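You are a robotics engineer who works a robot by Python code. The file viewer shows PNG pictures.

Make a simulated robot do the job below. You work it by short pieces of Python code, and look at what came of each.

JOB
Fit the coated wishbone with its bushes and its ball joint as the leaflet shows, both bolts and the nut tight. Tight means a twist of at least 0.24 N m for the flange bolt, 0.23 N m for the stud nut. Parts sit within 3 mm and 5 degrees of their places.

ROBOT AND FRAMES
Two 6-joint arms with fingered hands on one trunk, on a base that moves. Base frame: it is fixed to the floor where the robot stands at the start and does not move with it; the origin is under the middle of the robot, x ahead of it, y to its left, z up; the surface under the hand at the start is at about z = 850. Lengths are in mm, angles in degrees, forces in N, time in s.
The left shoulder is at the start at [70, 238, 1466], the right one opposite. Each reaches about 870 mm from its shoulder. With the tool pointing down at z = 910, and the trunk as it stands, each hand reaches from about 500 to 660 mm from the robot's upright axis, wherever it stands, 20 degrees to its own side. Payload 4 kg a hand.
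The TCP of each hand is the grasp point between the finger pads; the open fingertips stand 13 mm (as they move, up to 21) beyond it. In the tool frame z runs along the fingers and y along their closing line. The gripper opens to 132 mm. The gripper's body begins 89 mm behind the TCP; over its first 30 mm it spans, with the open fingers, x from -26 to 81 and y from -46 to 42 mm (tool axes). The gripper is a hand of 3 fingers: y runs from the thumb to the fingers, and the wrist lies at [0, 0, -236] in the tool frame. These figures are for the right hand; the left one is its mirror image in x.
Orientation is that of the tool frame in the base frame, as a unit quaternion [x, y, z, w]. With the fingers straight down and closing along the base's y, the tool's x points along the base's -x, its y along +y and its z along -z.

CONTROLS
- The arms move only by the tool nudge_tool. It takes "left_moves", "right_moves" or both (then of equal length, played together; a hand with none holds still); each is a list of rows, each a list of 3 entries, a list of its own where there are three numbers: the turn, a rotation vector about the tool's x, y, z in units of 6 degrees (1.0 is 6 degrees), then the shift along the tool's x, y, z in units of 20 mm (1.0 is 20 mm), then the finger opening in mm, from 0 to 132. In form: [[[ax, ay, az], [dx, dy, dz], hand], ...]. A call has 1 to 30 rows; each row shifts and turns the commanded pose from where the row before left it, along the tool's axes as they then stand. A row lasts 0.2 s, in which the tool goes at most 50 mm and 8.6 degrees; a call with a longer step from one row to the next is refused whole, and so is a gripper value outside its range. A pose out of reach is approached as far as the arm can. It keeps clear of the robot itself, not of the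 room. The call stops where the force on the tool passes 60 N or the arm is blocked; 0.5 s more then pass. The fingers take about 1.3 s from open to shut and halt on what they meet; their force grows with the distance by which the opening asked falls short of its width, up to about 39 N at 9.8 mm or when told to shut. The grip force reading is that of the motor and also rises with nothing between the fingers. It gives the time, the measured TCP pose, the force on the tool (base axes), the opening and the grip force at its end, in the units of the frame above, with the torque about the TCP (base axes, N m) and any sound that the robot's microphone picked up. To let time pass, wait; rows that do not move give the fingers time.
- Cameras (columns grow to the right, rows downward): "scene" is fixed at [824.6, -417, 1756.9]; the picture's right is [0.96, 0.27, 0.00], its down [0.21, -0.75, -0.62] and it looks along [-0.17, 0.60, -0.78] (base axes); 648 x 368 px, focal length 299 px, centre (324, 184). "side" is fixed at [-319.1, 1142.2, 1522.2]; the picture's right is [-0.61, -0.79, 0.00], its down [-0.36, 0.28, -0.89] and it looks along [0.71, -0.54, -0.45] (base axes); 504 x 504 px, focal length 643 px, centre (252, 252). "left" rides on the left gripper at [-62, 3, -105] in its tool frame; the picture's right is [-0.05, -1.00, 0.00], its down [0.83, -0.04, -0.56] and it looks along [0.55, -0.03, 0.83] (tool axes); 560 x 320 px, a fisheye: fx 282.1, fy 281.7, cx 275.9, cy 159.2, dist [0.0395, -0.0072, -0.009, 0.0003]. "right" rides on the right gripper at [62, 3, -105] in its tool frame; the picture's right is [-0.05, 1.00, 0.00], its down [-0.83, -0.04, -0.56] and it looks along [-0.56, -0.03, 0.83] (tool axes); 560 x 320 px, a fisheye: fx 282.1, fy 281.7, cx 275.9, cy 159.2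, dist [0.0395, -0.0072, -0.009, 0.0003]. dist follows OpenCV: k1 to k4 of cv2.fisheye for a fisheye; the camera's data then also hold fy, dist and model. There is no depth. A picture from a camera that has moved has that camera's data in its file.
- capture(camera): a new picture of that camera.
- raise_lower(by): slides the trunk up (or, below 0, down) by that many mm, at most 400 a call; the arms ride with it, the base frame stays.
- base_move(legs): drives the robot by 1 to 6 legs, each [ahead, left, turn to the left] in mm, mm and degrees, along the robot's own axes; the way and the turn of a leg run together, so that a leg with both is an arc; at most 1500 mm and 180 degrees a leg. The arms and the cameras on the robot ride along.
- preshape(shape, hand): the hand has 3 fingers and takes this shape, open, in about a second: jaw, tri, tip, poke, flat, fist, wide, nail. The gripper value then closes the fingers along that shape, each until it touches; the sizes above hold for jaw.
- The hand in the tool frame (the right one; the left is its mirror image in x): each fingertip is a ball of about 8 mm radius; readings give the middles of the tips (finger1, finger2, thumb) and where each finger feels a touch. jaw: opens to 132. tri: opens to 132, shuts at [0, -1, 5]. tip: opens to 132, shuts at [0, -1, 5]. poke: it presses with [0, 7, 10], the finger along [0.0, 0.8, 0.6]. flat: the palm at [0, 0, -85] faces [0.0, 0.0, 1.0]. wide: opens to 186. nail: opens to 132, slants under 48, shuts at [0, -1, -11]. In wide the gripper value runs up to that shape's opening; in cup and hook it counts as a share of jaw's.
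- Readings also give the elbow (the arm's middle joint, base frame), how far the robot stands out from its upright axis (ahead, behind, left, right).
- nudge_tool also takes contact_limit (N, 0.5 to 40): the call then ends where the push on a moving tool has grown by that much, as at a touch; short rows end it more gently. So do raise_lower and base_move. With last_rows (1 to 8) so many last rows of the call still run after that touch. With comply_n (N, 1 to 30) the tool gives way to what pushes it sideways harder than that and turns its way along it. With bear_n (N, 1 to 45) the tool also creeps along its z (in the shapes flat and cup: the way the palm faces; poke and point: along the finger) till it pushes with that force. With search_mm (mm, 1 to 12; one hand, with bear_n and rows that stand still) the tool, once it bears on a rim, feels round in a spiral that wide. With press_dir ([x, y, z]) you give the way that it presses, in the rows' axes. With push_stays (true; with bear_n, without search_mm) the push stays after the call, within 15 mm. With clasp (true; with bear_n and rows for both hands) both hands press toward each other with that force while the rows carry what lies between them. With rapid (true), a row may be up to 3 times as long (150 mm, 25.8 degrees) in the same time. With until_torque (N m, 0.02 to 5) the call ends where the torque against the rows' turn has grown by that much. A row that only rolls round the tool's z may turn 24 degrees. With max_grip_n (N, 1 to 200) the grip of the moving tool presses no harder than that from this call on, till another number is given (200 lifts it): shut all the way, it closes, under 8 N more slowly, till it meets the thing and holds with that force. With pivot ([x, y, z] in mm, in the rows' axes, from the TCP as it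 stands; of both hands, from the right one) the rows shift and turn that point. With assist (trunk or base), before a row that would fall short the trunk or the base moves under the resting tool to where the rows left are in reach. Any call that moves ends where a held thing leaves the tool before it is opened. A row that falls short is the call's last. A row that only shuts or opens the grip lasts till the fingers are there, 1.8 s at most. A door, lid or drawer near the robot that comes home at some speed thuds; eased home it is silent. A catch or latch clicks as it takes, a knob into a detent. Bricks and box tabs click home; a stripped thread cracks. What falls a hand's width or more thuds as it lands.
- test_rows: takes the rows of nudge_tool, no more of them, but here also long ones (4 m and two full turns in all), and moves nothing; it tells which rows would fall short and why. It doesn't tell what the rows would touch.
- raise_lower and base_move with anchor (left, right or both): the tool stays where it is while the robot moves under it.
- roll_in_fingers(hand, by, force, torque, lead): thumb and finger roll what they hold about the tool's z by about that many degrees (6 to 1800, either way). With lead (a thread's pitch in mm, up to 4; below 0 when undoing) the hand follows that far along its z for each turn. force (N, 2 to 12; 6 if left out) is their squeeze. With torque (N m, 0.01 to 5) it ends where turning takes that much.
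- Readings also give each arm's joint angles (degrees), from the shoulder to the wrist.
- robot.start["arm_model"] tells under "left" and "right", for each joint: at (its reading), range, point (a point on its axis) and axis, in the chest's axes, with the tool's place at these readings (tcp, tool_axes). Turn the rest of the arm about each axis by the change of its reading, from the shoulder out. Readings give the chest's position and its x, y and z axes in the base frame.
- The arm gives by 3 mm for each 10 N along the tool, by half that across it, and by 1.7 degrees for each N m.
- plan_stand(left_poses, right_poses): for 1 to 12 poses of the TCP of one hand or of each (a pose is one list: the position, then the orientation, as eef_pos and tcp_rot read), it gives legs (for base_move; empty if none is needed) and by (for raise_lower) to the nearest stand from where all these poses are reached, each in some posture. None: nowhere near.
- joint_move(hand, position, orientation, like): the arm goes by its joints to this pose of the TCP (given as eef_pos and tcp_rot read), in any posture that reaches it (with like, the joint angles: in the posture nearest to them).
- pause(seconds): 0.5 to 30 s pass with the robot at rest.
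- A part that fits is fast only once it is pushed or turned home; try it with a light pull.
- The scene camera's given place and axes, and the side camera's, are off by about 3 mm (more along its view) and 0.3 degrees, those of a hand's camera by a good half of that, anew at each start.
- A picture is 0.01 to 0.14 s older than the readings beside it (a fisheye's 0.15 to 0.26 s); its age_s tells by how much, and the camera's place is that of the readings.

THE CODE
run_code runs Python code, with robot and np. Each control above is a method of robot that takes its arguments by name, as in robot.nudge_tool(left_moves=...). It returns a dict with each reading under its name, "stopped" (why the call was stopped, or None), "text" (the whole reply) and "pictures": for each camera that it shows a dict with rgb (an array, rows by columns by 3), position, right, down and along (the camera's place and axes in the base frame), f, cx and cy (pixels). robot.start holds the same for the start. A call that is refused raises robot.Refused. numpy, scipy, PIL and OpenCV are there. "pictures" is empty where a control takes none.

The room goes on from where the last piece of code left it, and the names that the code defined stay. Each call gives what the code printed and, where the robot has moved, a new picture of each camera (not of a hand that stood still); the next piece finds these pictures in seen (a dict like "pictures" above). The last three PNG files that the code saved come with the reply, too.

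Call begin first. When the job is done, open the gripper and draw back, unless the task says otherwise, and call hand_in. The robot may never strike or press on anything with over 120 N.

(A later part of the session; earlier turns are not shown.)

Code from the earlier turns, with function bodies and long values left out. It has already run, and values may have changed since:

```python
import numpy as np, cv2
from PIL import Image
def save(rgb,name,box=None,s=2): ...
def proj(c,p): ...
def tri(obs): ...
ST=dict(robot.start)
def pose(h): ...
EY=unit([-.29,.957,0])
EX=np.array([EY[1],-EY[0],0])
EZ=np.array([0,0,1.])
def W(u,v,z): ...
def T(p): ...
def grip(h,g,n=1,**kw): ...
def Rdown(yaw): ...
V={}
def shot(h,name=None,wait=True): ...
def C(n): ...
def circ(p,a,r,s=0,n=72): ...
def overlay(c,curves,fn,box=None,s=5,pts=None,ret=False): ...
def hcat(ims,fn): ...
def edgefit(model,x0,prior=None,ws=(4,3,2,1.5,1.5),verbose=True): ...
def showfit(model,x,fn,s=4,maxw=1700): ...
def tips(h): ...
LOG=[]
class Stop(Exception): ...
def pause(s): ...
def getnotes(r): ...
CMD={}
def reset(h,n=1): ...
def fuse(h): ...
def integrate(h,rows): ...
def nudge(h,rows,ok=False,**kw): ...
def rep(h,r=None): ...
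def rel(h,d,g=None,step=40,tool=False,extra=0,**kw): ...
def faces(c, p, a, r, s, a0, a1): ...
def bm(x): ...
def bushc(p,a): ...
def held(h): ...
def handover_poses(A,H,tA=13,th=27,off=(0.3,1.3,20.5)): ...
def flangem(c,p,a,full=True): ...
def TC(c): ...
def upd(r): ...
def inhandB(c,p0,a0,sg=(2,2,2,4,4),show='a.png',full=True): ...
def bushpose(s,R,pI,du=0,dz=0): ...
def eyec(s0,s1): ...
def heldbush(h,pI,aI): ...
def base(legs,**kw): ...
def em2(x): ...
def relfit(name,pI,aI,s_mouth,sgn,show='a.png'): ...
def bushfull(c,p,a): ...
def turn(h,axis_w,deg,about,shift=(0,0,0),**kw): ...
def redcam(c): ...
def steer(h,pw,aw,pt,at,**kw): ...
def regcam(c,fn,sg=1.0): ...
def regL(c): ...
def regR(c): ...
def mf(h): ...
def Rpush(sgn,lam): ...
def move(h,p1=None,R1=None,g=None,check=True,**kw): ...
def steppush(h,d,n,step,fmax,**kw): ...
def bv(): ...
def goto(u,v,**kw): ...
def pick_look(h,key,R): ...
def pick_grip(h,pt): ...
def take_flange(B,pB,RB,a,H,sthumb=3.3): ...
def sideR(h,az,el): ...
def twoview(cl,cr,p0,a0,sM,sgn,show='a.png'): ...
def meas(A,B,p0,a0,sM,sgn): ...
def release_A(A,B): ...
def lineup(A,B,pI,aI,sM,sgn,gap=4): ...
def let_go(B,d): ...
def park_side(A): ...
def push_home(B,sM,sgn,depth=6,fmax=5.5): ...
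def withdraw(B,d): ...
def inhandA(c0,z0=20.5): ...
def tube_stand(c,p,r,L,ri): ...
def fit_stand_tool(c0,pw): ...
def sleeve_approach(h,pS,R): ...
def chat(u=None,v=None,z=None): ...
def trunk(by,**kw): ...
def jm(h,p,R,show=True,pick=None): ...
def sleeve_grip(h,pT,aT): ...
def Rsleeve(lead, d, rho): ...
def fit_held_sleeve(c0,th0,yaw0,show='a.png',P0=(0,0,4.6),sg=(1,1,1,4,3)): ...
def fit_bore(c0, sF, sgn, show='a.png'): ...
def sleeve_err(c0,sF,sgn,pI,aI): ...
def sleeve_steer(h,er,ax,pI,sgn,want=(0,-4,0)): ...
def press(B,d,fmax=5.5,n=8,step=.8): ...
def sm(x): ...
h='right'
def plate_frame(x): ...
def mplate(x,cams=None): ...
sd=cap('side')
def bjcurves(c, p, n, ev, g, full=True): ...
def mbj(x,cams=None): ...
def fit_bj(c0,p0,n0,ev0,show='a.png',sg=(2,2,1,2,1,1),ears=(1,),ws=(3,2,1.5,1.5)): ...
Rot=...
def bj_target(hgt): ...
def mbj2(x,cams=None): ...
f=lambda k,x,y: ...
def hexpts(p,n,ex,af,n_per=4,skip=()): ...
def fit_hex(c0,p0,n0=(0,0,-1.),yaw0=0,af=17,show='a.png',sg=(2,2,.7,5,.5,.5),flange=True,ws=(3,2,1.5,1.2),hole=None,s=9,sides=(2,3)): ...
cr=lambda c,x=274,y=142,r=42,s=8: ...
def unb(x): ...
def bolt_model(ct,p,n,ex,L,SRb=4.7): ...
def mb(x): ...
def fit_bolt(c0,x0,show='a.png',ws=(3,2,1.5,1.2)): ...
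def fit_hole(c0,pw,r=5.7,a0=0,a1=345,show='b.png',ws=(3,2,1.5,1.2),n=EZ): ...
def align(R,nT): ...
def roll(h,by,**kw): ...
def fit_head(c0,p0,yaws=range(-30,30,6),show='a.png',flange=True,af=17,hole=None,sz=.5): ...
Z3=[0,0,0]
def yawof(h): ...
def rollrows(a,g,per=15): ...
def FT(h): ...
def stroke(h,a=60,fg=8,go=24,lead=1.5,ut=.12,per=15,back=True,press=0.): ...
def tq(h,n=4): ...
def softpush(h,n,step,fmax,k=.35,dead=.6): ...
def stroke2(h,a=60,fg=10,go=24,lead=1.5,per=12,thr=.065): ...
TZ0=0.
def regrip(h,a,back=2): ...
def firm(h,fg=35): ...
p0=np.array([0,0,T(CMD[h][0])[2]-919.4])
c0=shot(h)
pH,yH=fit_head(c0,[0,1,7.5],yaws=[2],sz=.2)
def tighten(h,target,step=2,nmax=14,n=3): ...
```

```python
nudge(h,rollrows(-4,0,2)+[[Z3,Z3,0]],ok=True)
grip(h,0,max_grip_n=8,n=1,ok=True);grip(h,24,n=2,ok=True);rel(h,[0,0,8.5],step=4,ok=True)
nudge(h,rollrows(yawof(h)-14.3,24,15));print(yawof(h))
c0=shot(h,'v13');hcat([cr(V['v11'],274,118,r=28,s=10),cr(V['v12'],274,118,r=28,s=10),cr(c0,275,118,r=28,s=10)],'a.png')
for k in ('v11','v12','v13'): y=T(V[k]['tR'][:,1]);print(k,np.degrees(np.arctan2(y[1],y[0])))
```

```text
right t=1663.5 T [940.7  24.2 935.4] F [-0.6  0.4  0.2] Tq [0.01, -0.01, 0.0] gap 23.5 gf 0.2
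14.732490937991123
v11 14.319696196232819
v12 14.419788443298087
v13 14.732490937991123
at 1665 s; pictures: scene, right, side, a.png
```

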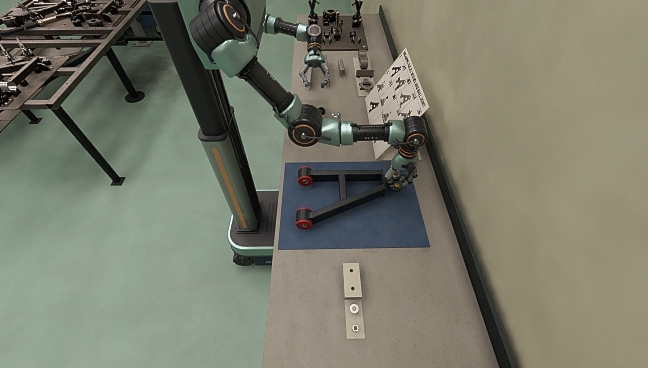

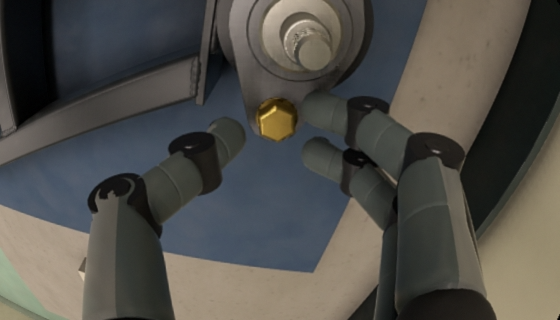

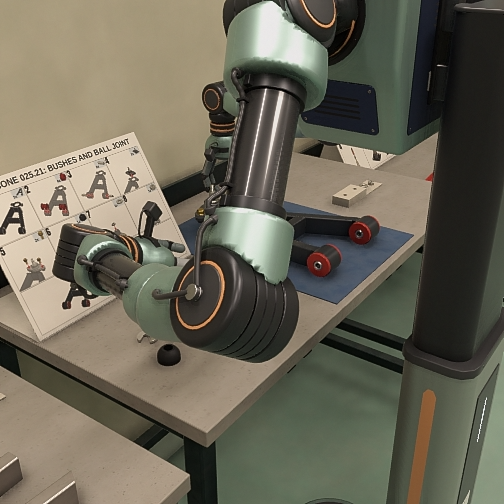

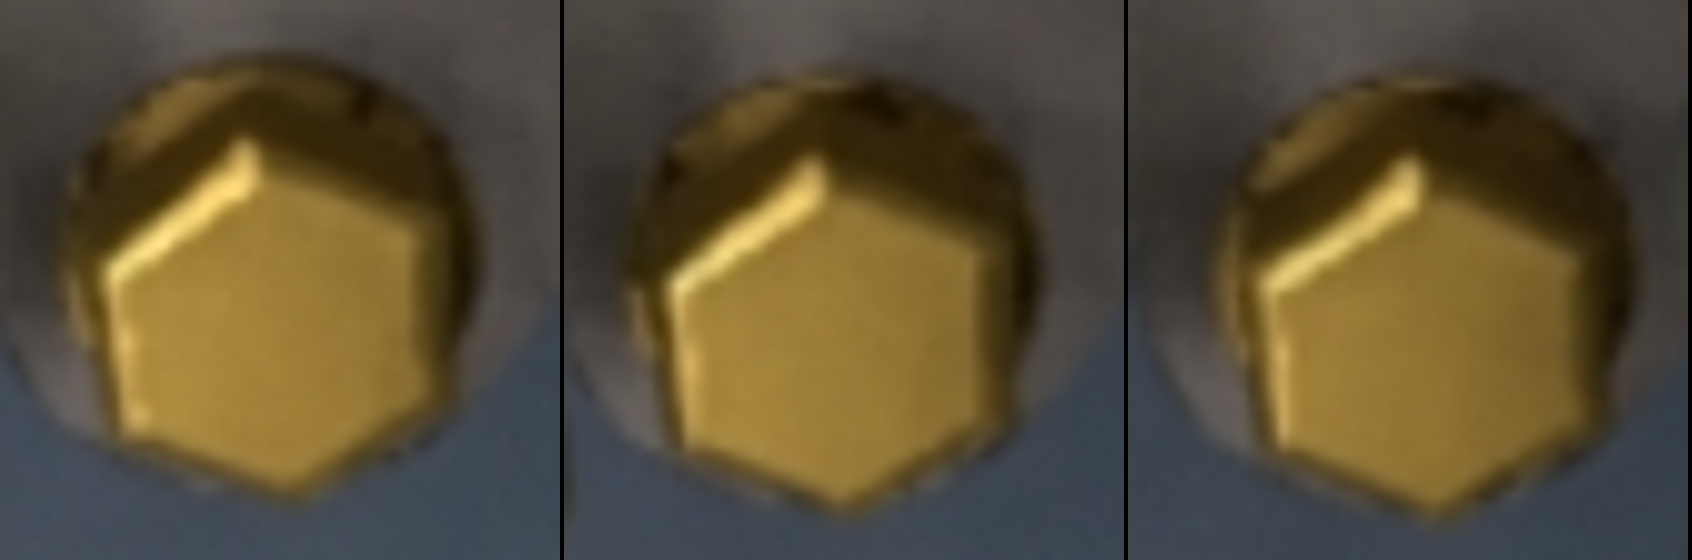

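```python
rel(h,[0,-5,55],step=12);move(h,W(900,70,990),Rdown(0),g=110,step=20,astep=6,quiet=True)
goto(200,335);goto(125,770);print(T(pose(h)[0]))
for nm,p,yaw in [('w1',(675,545,915),0),('w2',(650,525,915),90),('w3',(675,510,915),160)]:
    move(h,W(*p),Rdown(yaw),step=25,astep=8,g=120);shot(h,nm)
save(np.hstack([V[k]['rgb'][:220,150:400] for k in ('w1','w2','w3')]),'a.png',s=2.2)
```

```text
right t=1666.0 T [940.4  19.1 989.9] F [-0.6  0.1  0.3] Tq [-0.04, -0.02, 0.03] gap 23.5 gf 0.1
base [194.5 338.3] 16.7 chest z 1431.4
base [128.4 768.9] 16.2 chest z 1431.5
[666.8 504.4 988.7]
right t=1673.8 T [675.1 545.8 915.6] err [0.1 0.8 0.6] ang 0.3 F [-0.1  0.8  0.6] gap 119.0 gf 0.1
right t=1677.3 T [650.2 523.5 915.3] err [ 0.2 -1.5  0.3] ang 0.5 F [ 0.   0.4 -0.1] gap 119.0 gf 0.1
right t=1680.1 T [674.7 509.4 915.3] err [-0.3 -0.6  0.3] ang 0.2 F [-1.   0.1  0.4] gap 119.0 gf 0.0
at 1681 s; pictures: scene, right, left, side, a.png
```

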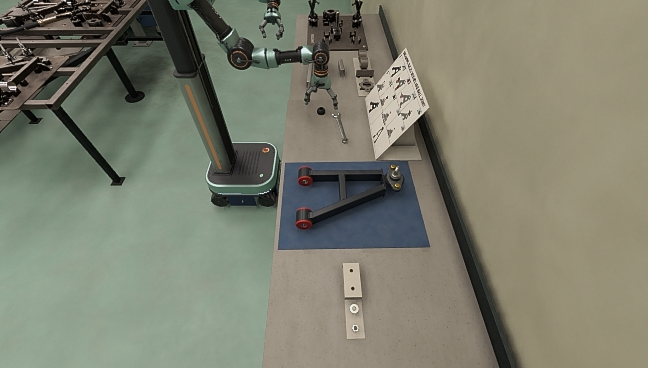

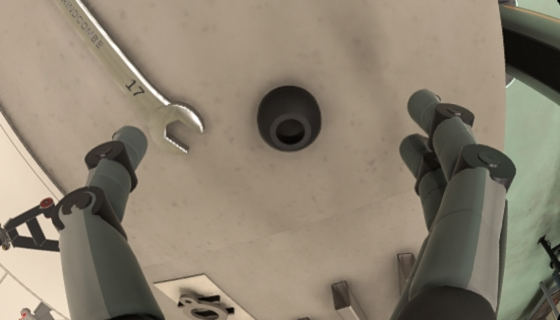

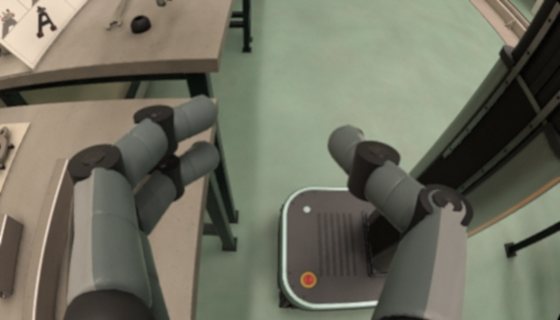

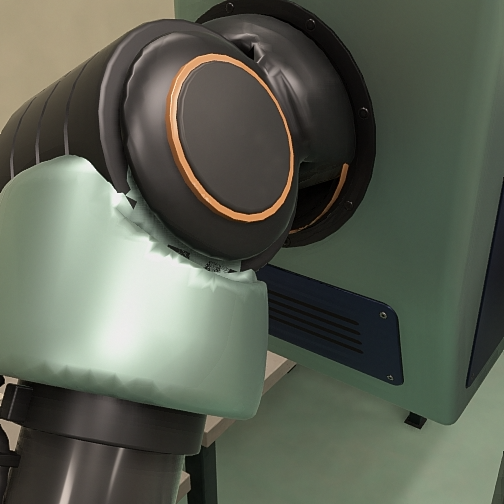

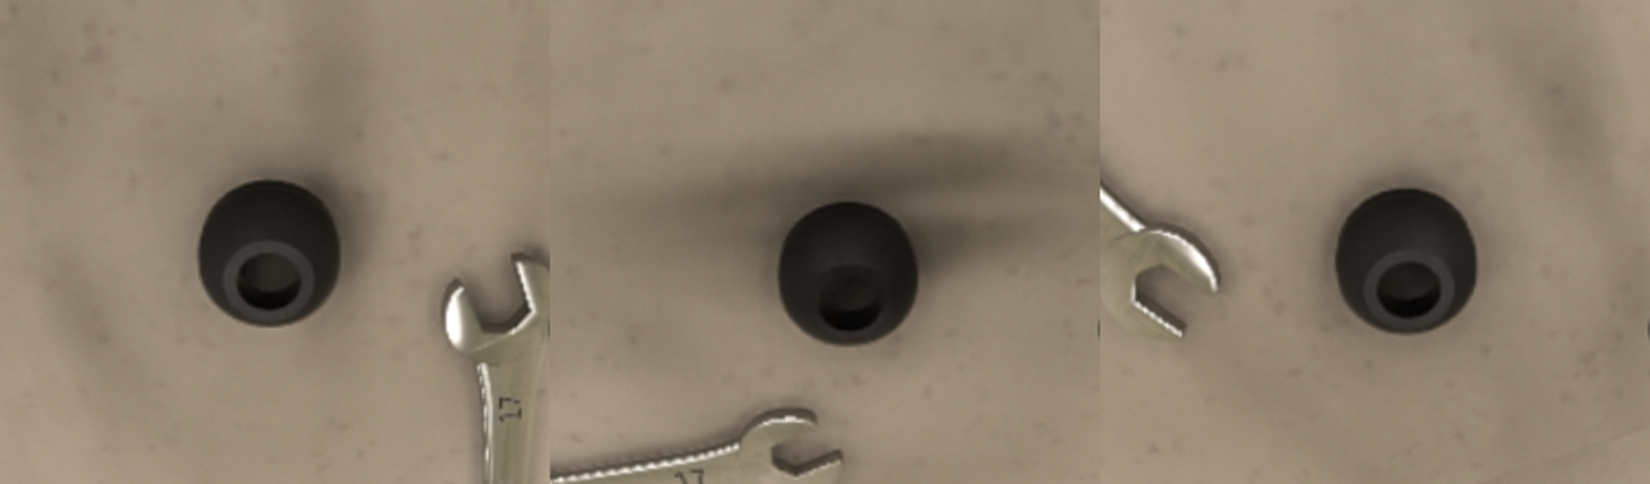

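```python
cw_=[C(V[k]) for k in ('w1','w2','w3')]
f=lambda i,x,y:(cw_[i],150+(x-550*i)/2.2-.27,y/2.2-.27)
pt,e=tri([f(0,269,281),f(1,850,303),f(2,1409,289)]);print(T(pt),e)
def mboot(x,cams=None):
    out=[];p=W(x[0],x[1],850)
    for c in cams or cw_:
        out+=[faces(c,p,EZ,x[3],x[2]-850,0,350),faces(c,p,EZ,x[5],0,135,225)]
        if c is not cw_[1]: out.append(faces(c,p,EZ,x[4],x[2]-850,60,300))
    return out
t=T(pt);XO=edgefit(mboot,[t[0],t[1],t[2],8,11.5,18],ws=(3,2,1.5,1.2));showfit(mboot,XO,'a.png',s=6)
hcat([np.array(Image.fromarray(sd['rgb']).crop((150,338,188,372)).resize((760,680),Image.BICUBIC)),cr(V['b2'],413,198,r=34,s=10)],'b.png')
```

```text
[673.5 529.8 874. ] [0.2, 0.3, 0.2]
fit [673.46, 529.84, 874.4, 8.5, 12.06, 20.2] rms 0.37 n 290
at 1681 s; pictures: a.png, b.png
```

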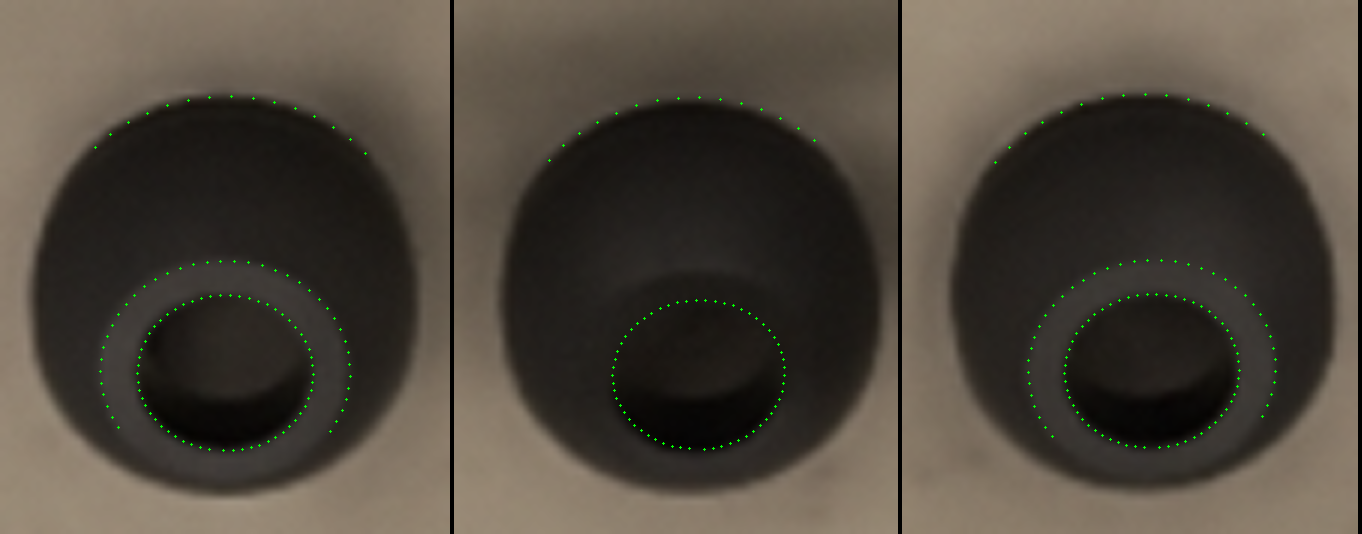

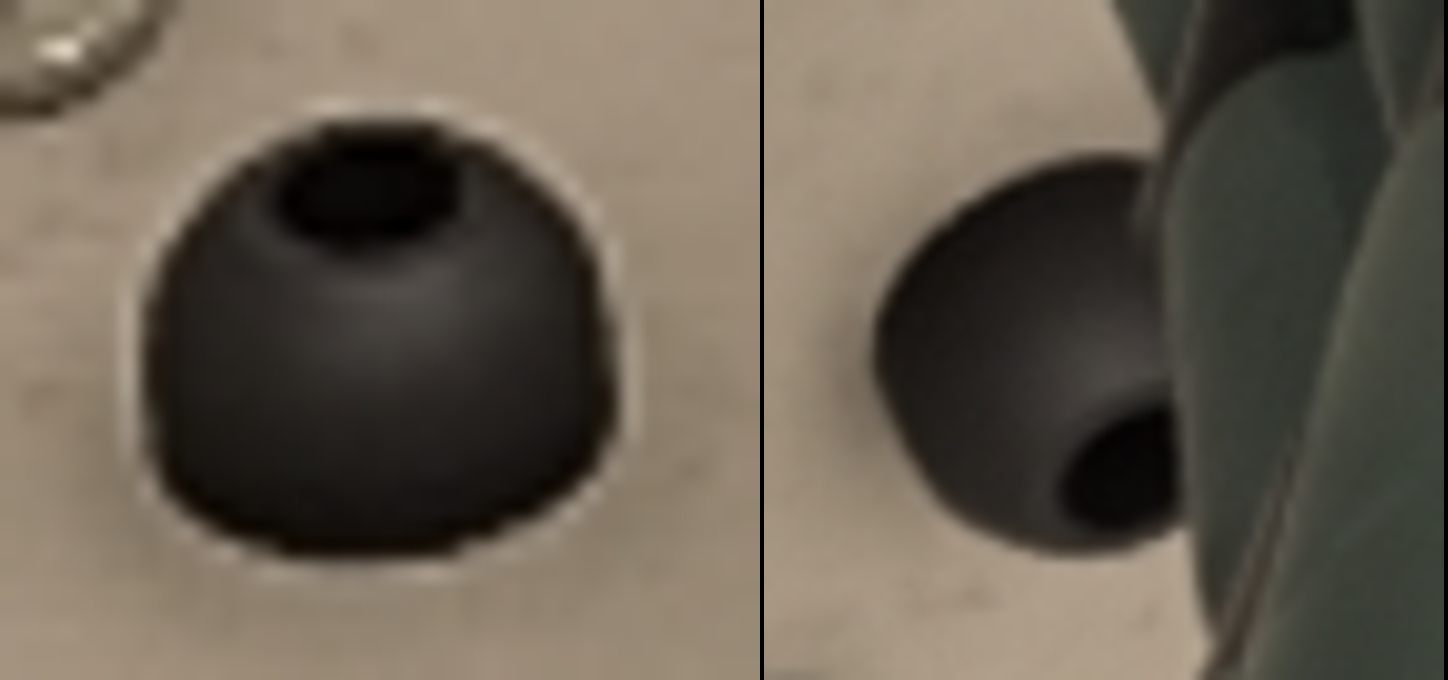

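```python
move(h,W(673.5,529.8,915),Rdown(80),astep=8,g=70,quiet=True);move(h,W(673.5,529.8,900),Rdown(0),astep=8,g=56)
def fit_boot(c0,p0,n0=(0,0,-1.),show='a.png',sg=(2,2,.6,1,1),rim=True,ws=(3,2,1.5,1.2)):
    ct=TC(c0)
    def un(x): return np.array(p0)+x[:3],Rot.from_rotvec(np.radians([x[3],x[4],0])).as_matrix()@np.array(n0)
    def m(x):
        p,n=un(x);return [faces(ct,p,n,8.5,0,0,350)]+([faces(ct,p,n,20.2,-24.4,140,220)] if rim else [])
    x=edgefit(m,np.zeros(5),prior=lambda x:x/np.array(sg),ws=ws)
    p,n=un(x)
    if show:
        q=proj(ct,p[None])[0];overlay(ct,[k for c,k in m(x)],show,box=(int(q[0])-70,max(0,int(q[1])-85),int(q[0])+70,int(q[1])+50),s=6)
    print('top',p,'n',n*57.3);return p,n
c0=shot(h);pO,nO=fit_boot(c0,c0['tR'].T@(W(*XO[:3])-c0['tp']),show=None)
rel(h,[pO[0],pO[1]-.6,0],tool=True);rel(h,[0,0,870-T(CMD[h][0])[2]],step=10)
r=rel(h,[0,0,-3.7],step=1,contact_limit=1.5,ok=True);tips(h)
c0=shot(h);pO,nO=fit_boot(c0,[0,.6,T(c0['tp'])[2]-874.4])
```

```text
right t=1685.5 T [674.4 528.9 900.8] err [ 0.9 -0.9  0.8] ang 0.2 F [-0.4  0.8 -0.1] gap 56.7 gf 0.0
fit [-0.62, 1.36, -0.03, -0.08, -0.03] rms 0.19 n 76
top [ 0.3  0.5 26.4] n [  0.   -0.1 -57.3]
right t=1686.2 T [673.3 529.7 901.6] F [-0.6 -1.2  0.6] Tq [0.03, 0.02, -0.02] gap 56.7 gf 0.2
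right t=1687.4 T [672.2 530.4 869.7] F [-0.4  0.   0.1] Tq [-0.02, 0.03, -0.03] gap 56.7 gf 0.0
right t=1688.6 T [672.9 530.1 866.6] F [ 0.5  0.9 -0.1] Tq [0.02, 0.01, 0.05] gap 56.7 gf 0.1
   tips [[11.4, 36.3, 5.2], [-13.1, 35.1, 5.7], [0.1, -38.5, 3.6]] touch None gap 56.7 gf 0.1
fit [0.32, -0.2, 0.24, -0.33, 0.19] rms 0.25 n 75
top [ 0.3  0.4 -7.6] n [ -0.2  -0.3 -57.3]
at 1689 s; pictures: scene, right, side, a.png
```

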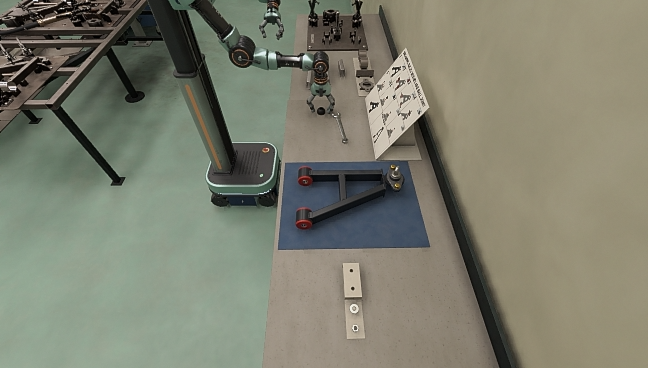

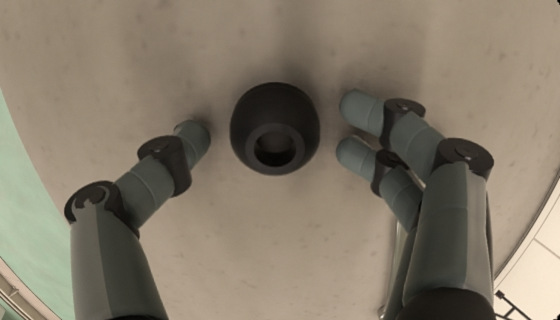

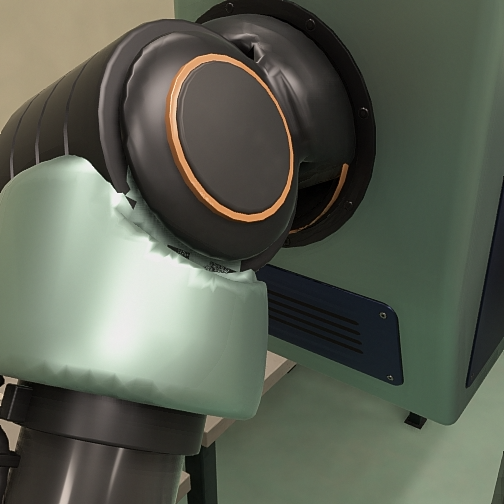

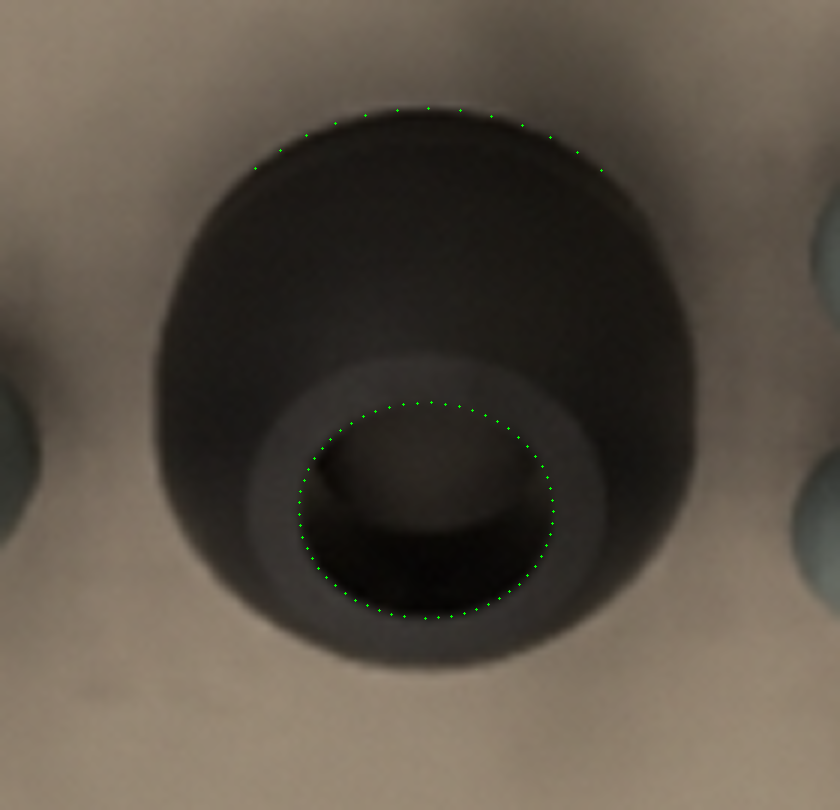

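```python
rel(h,[0,0,-.5]);grip(h,46);grip(h,0,max_grip_n=5,n=3);tips(h)
rel(h,[0,0,7],step=4);tips(h)
c0=shot(h);pO,nO=fit_boot(c0,pO-[0,0,.5],sg=(2,2,1,3,3),show=None)
pause(5);tips(h);c0=shot(h);pO,nO=fit_boot(c0,pO,nO,sg=(2,2,1,3,3))
```

```text
right t=1689.5 T [672.2 528.9 864.8] F [-0.7  0.2 -0.8] Tq [0.02, 0.0, 0.04] gap 56.7 gf 0.0
   tips [[11.6, 25.3, 5.3], [-12.2, 24.4, 4.6], [0.5, -25.2, 4.0]] touch [[7.7, 18.7, 5.6], [-8.9, 19.1, 5.9], [0.9, -18.2, 4.9]] gap 34.1 gf 4.0
right t=1692.5 T [673.  529.1 874.2] F [ 0.1 -0.9  0.4] Tq [0.01, 0.02, 0.01] gap 32.9 gf 4.3
   tips [[11.6, 25.3, 5.3], [-12.2, 24.4, 4.6], [0.5, -25.2, 4.0]] touch [[7.3, 18.8, 6.4], [-8.7, 18.7, 5.7], [0.4, -17.7, 5.3]] gap 32.9 gf 4.3
fit [-0.45, 1.16, -0.37, -0.14, 0.39] rms 0.26 n 70
top [-0.1  1.6 -8.4] n [ -0.4  -0.1 -57.3]
   tips [[11.6, 25.3, 5.3], [-12.2, 24.4, 4.6], [0.5, -25.2, 4.0]] touch [[8.0, 19.0, 6.4], [-8.4, 19.4, 5.9], [0.8, -18.1, 5.2]] gap 33.5 gf 4.9
fit [0.08, 0.2, -0.28, 0.45, -0.06] rms 0.24 n 68
top [-0.1  1.8 -8.7] n [ -0.3   0.3 -57.3]
at 1698 s; pictures: scene, right, side, a.png
```

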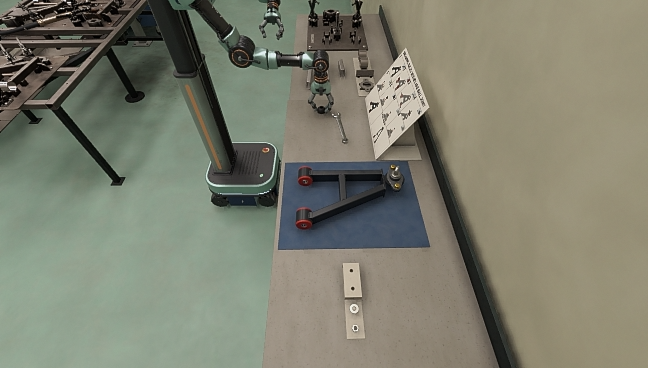

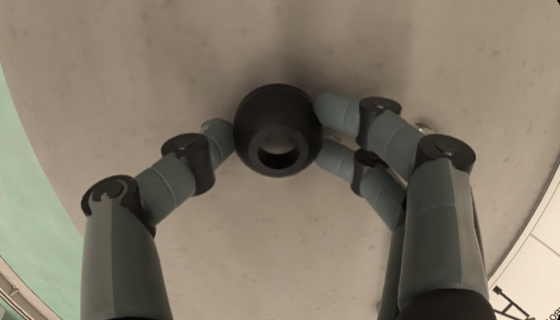

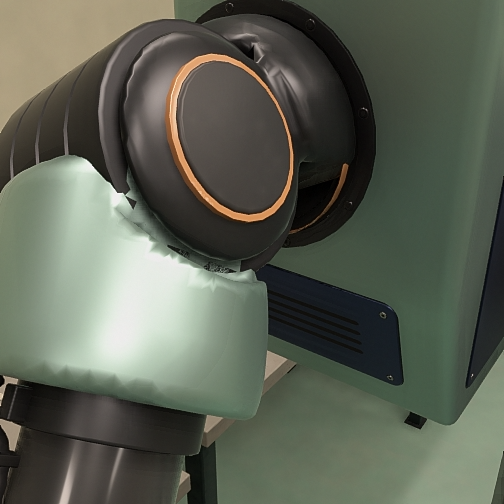

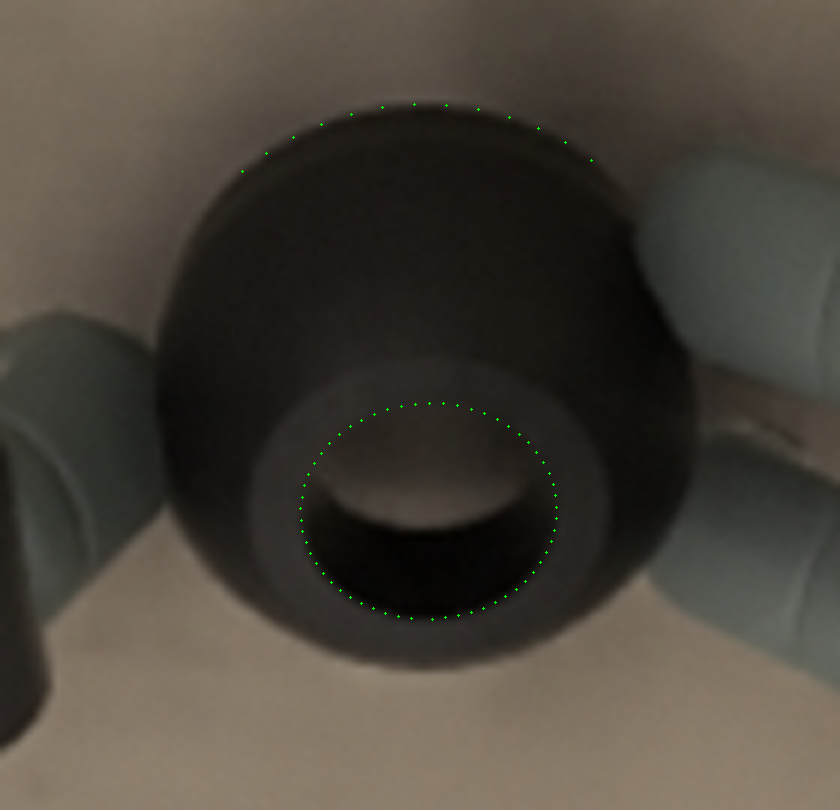

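```python
move(h,W(690,525,950),Rdown(0),step=12);held(h)
goto(195,335);held(h);print(T(pose(h)[0]))
p=CMD[h][0].copy();p[2]=994;move(h,p,step=12)
goto(360,315);held(h);print(T(pose(h)[0]))
c0=shot(h,'w4');pO,nO=fit_boot(c0,pO,nO,sg=(2,2,1,3,3),show=None)
cw=C(c0);pJ=W(942.3,69,910.4)
def studcurves(c,pJ): return [faces(c,pJ,EZ,4.6,58.3,0,350)[1],faces(c,pJ,EZ,20.7,0,120,240)[1],circ(pJ+EY*44.8,EZ,10.5,1,24)]
overlay(cw,studcurves(cw,pJ),'a.png',box=(220,0,420,200),s=5)
```

```text
right t=1700.2 T [691.  525.  951.5] err [ 1.  -0.   1.5] ang 0.2 F [ 0.2 -0.2 -0.2] gap 33.5 gf 5.1
    right gap 33.5 touch [[8.6, 20.2, 5.3], [-9.3, 19.1, 6.4], [1.5, -17.4, 4.5]]
base [196.5 336.7] 16.9 chest z 1431.5
    right gap 33.5 touch [[7.9, 18.6, 5.5], [-8.6, 18.5, 6.5], [1.1, -18.7, 5.2]]
[761.8 101.4 949.5]
right t=1704.6 T [762.7 103.8 994.5] err [0.9 2.3 0.5] ang 0.0 F [-0.4  0.2 -0.5] gap 33.0 gf 5.0
base [364.5 317.1] 16.7 chest z 1430.6
    right gap 33.0 touch [[7.9, 19.6, 6.2], [-9.5, 18.8, 5.9], [1.4, -18.4, 5.4]]
[926.3  80.2 992.6]
fit [-0.11, -0.2, 0.25, -0.51, 0.25] rms 0.18 n 75
top [-0.2  1.6 -8.5] n [ -0.6  -0.2 -57.3]
at 1707 s; pictures: scene, right, left, side, a.png
```

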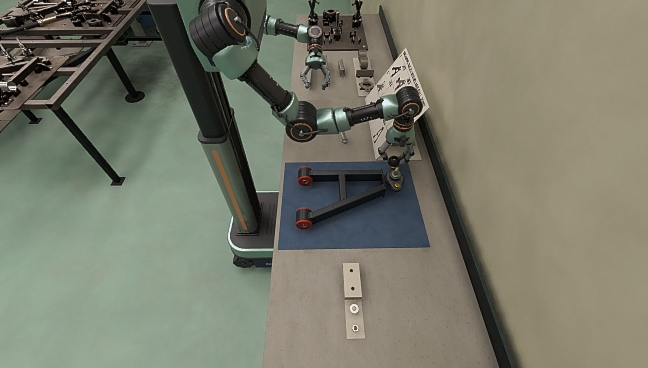

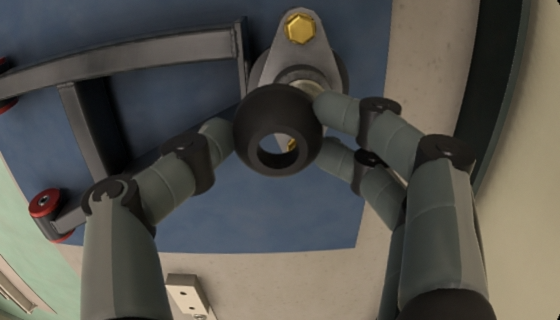

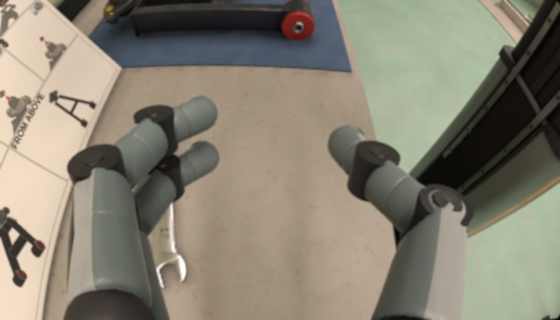

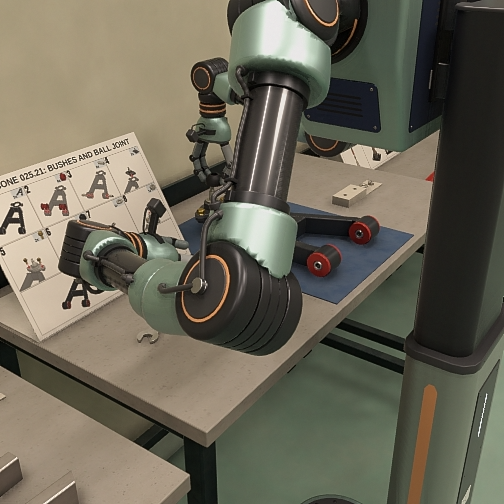

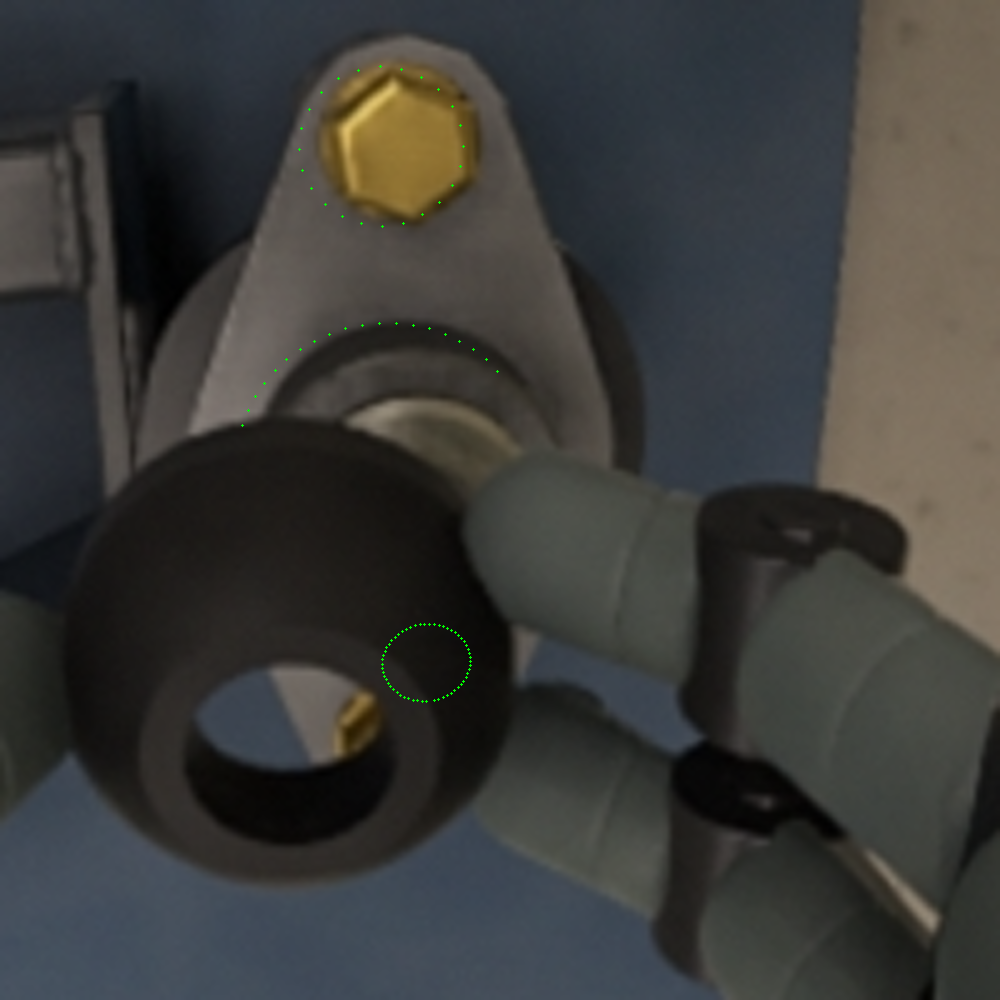

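```python
pj=c0['tR'].T@(pJ+EX*2.2-c0['tp']);print(pj)
rel(h,[pj[0]-pO[0],pj[1]-pO[1],0],tool=True,step=10)
r=rel(h,[0,0,-30],step=2,contact_limit=1.5,ok=True);held(h)
c0=shot(h,'w5');save(c0['rgb'],'a.png',box=(210,20,350,200),s=5)
```

```text
[-11.2  17.6  82.3]
right t=1708.0 T [940.9  67.9 996.4] F [ 0.  -0.2  0.3] Tq [-0.0, 0.02, 0.02] gap 33.0 gf 5.3
right t=1711.3 T [942.7  70.  965.1] F [ 0.8 -1.3 -0.9] Tq [-0.01, -0.01, 0.01] gap 33.0 gf 4.8
    right gap 33.0 touch [[7.7, 18.4, 5.4], [-9.2, 19.2, 6.3], [0.6, -18.3, 4.5]]
at 1712 s; pictures: scene, right, side, a.png
```

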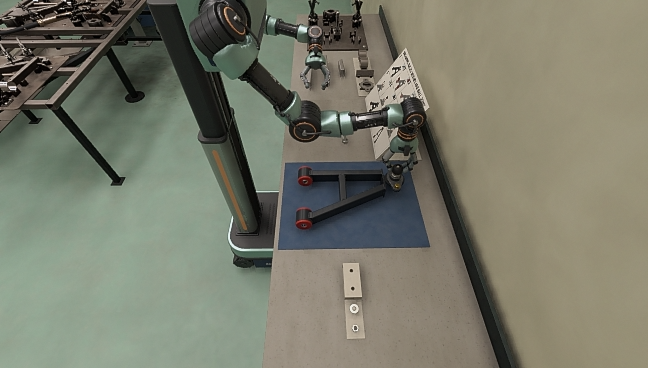

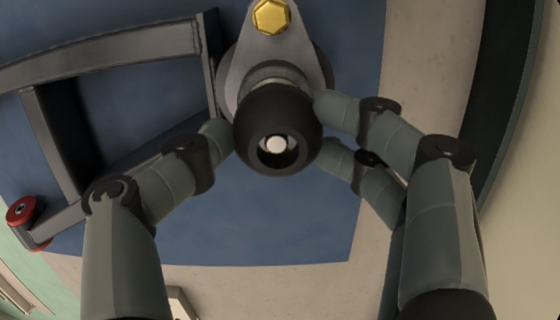

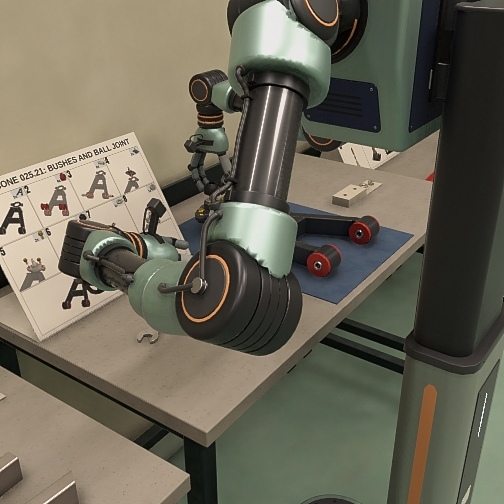

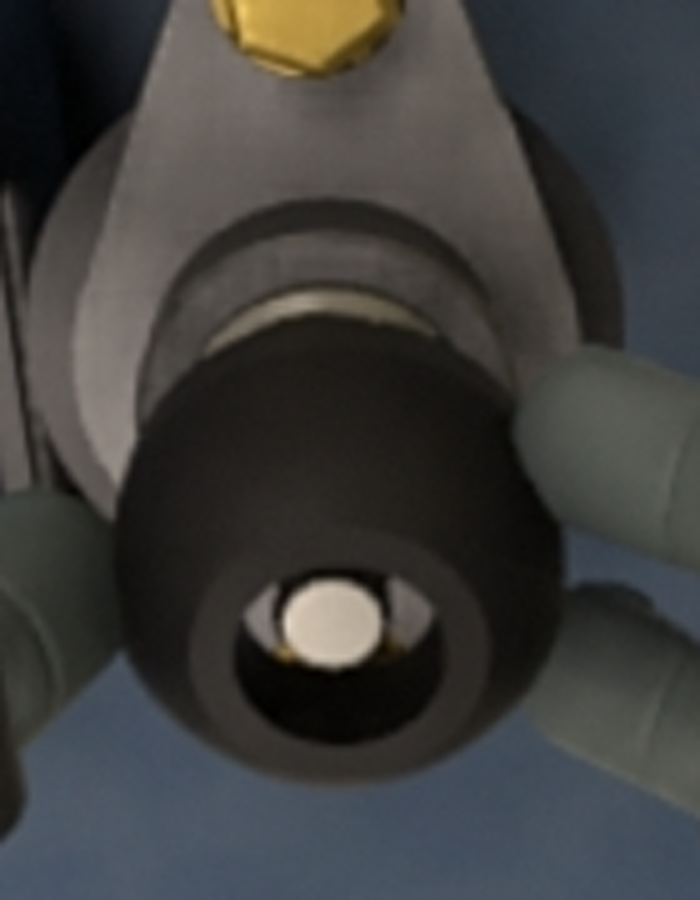

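```python
pO,nO=fit_boot(c0,pO,nO,sg=(2,2,1,3,3),show=None,rim=False)
ps=fit_hole(c0,W(943,69,968.7),r=4.3,show='b.png');print(ps,'offset',ps-pO)
rel(h,[ps[0]-pO[0],ps[1]-pO[1],0],tool=True)
r=rel(h,[0,0,-16],step=2,contact_limit=1.5,ok=True);held(h)
softpush(h,14,1,3.0)
c0=shot(h,'w6');pO,nO=fit_boot(c0,pO,nO,sg=(2,2,1,3,3),rim=False)
```

```text
fit [-0.11, 0.02, 0.11, 0.33, 0.19] rms 0.24 n 57
top [-0.3  1.6 -8.3] n [ -0.8   0.1 -57.3]
fit [1.23, -0.72] rms 0.50 n 59
[ 0.2  1.  -3.6] offset [ 0.5 -0.6  4.8]
right t=1712.0 T [942.7  69.9 965.1] F [1.2 1.6 0.5] Tq [-0.0, -0.01, -0.01] gap 33.0 gf 5.3
right t=1713.9 T [940.9  69.4 948.3] F [-0.2 -0.2 -1. ] Tq [0.0, -0.02, 0.01] gap 33.0 gf 5.0
    right gap 33.0 touch [[7.2, 19.0, 6.1], [-9.1, 19.2, 5.0], [0.5, -17.5, 5.0]]
  [939.9  69.5 947. ] [ 0.1 -0.  -0.2] 33.0  
  [940.   68.9 947. ] [-0.1  0.3  0.2] 33.0  
  [940.1  68.4 944. ] [-0.1  0.5 -0. ] 33.0  
  [939.8  69.2 943.9] [ 0.   0.1 -0.1] 33.0  
  [939.9  68.8 943.2] [-0.4  0.5 -0.1] 33.0  
  [940.7  69.4 942.6] [-0.  -0.   0.6] 33.0  
  [940.8  69.2 942.4] [-0.2  0.1  2. ] 33.0  
   !! ['heard: snap']
  [940.9  69.6 942.3] [-0.6  1.   4.2] 33.2 snap 
fit [-0.83, -0.07, 1.27, 0.86, -1.02] rms 0.61 n 49
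top [-1.1  1.5 -7.1] n [  0.2   1.  -57.3]
at 1722 s; pictures: scene, right, side, b.png, a.png
```

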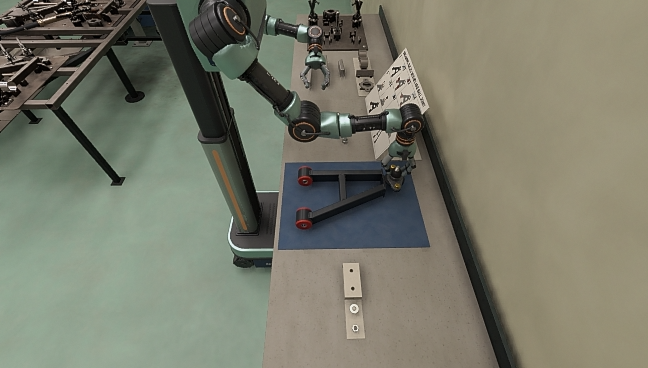

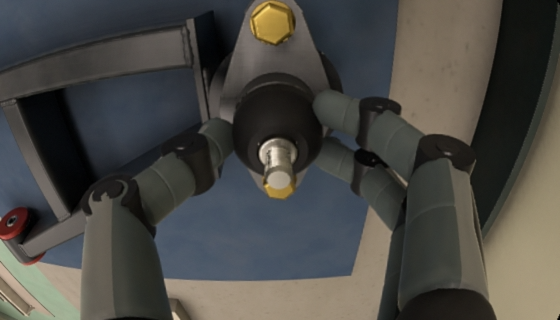

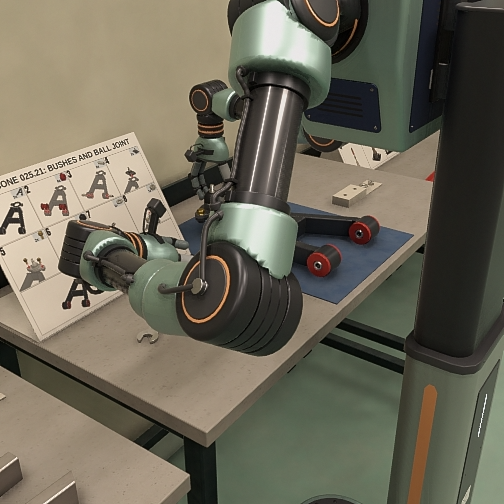

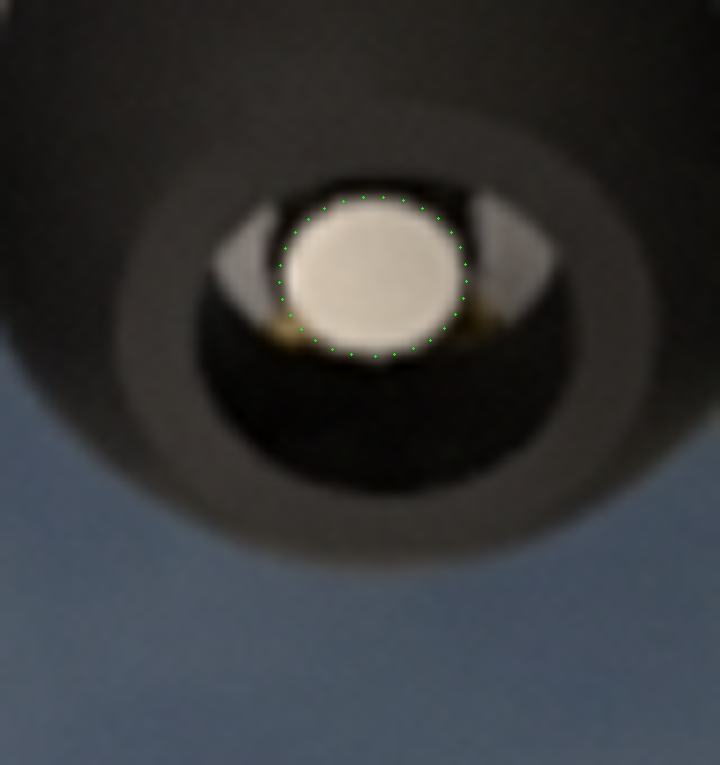

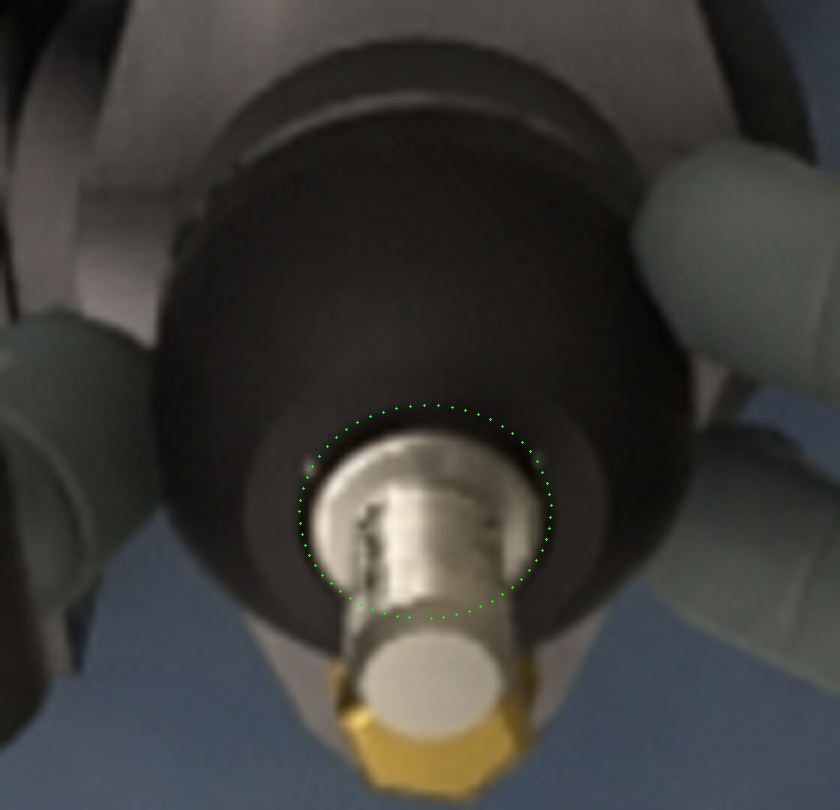

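```python
rel(h,[0,0,1.5],ok=True);grip(h,58,n=2,ok=True);rel(h,[0,0,48],step=12);shot(h,'w7')
move(h,W(925,69,992),Rdown(80),astep=8,g=90);shot(h,'w8')
hcat([cr(V['w7'],274,80,r=70,s=5),cr(V['w8'],274,110,r=70,s=5)],'b.png')
move(h,W(905,69,992),Rdown(0),astep=8,g=50,quiet=True)
goto(215,300);goto(212,-135);print(T(pose(h)[0]))
move(h,W(760.3,-382.2,895),Rdown(0),step=20,g=42)
c0=shot(h,'x1');ct=TC(c0);p0=c0['tR'].T@(W(760.3,-382.2,867.4)-c0['tp']);print(p0)
overlay(ct,[circ(p0,[0,0,1.],13),circ(p0,[0,0,1.],5.5,n=24)],'a.png',box=(220,60,330,160),s=8)
```

```text
right t=1721.9 T [940.9  69.6 942.6] F [-0.3  0.7  1.8] Tq [0.01, -0.0, -0.03] gap 33.2 gf 4.9
right t=1724.7 T [939.6  67.9 991.6] F [0.7 0.2 0.6] Tq [0.02, 0.02, -0.04] gap 56.9 gf 0.1
right t=1727.6 T [925.8  68.1 991.1] err [ 0.8 -0.9 -0.9] ang 0.2 F [-0.4  0.2 -1. ] gap 88.4 gf 0.0
base [211.5 299.2] 16.6 chest z 1430.8
base [ 215.3 -131.9] 16.4 chest z 1432.4
[ 756.2 -385.3  991.6]
right t=1736.5 T [ 760.  -379.1  893.7] err [-0.3  3.1 -1.3] ang 0.3 F [-0.1  1.   0.3] gap 41.7 gf 0.0
[-2.9  0.3 26.3]
at 1737 s; pictures: scene, right, left, side, b.png, a.png
```

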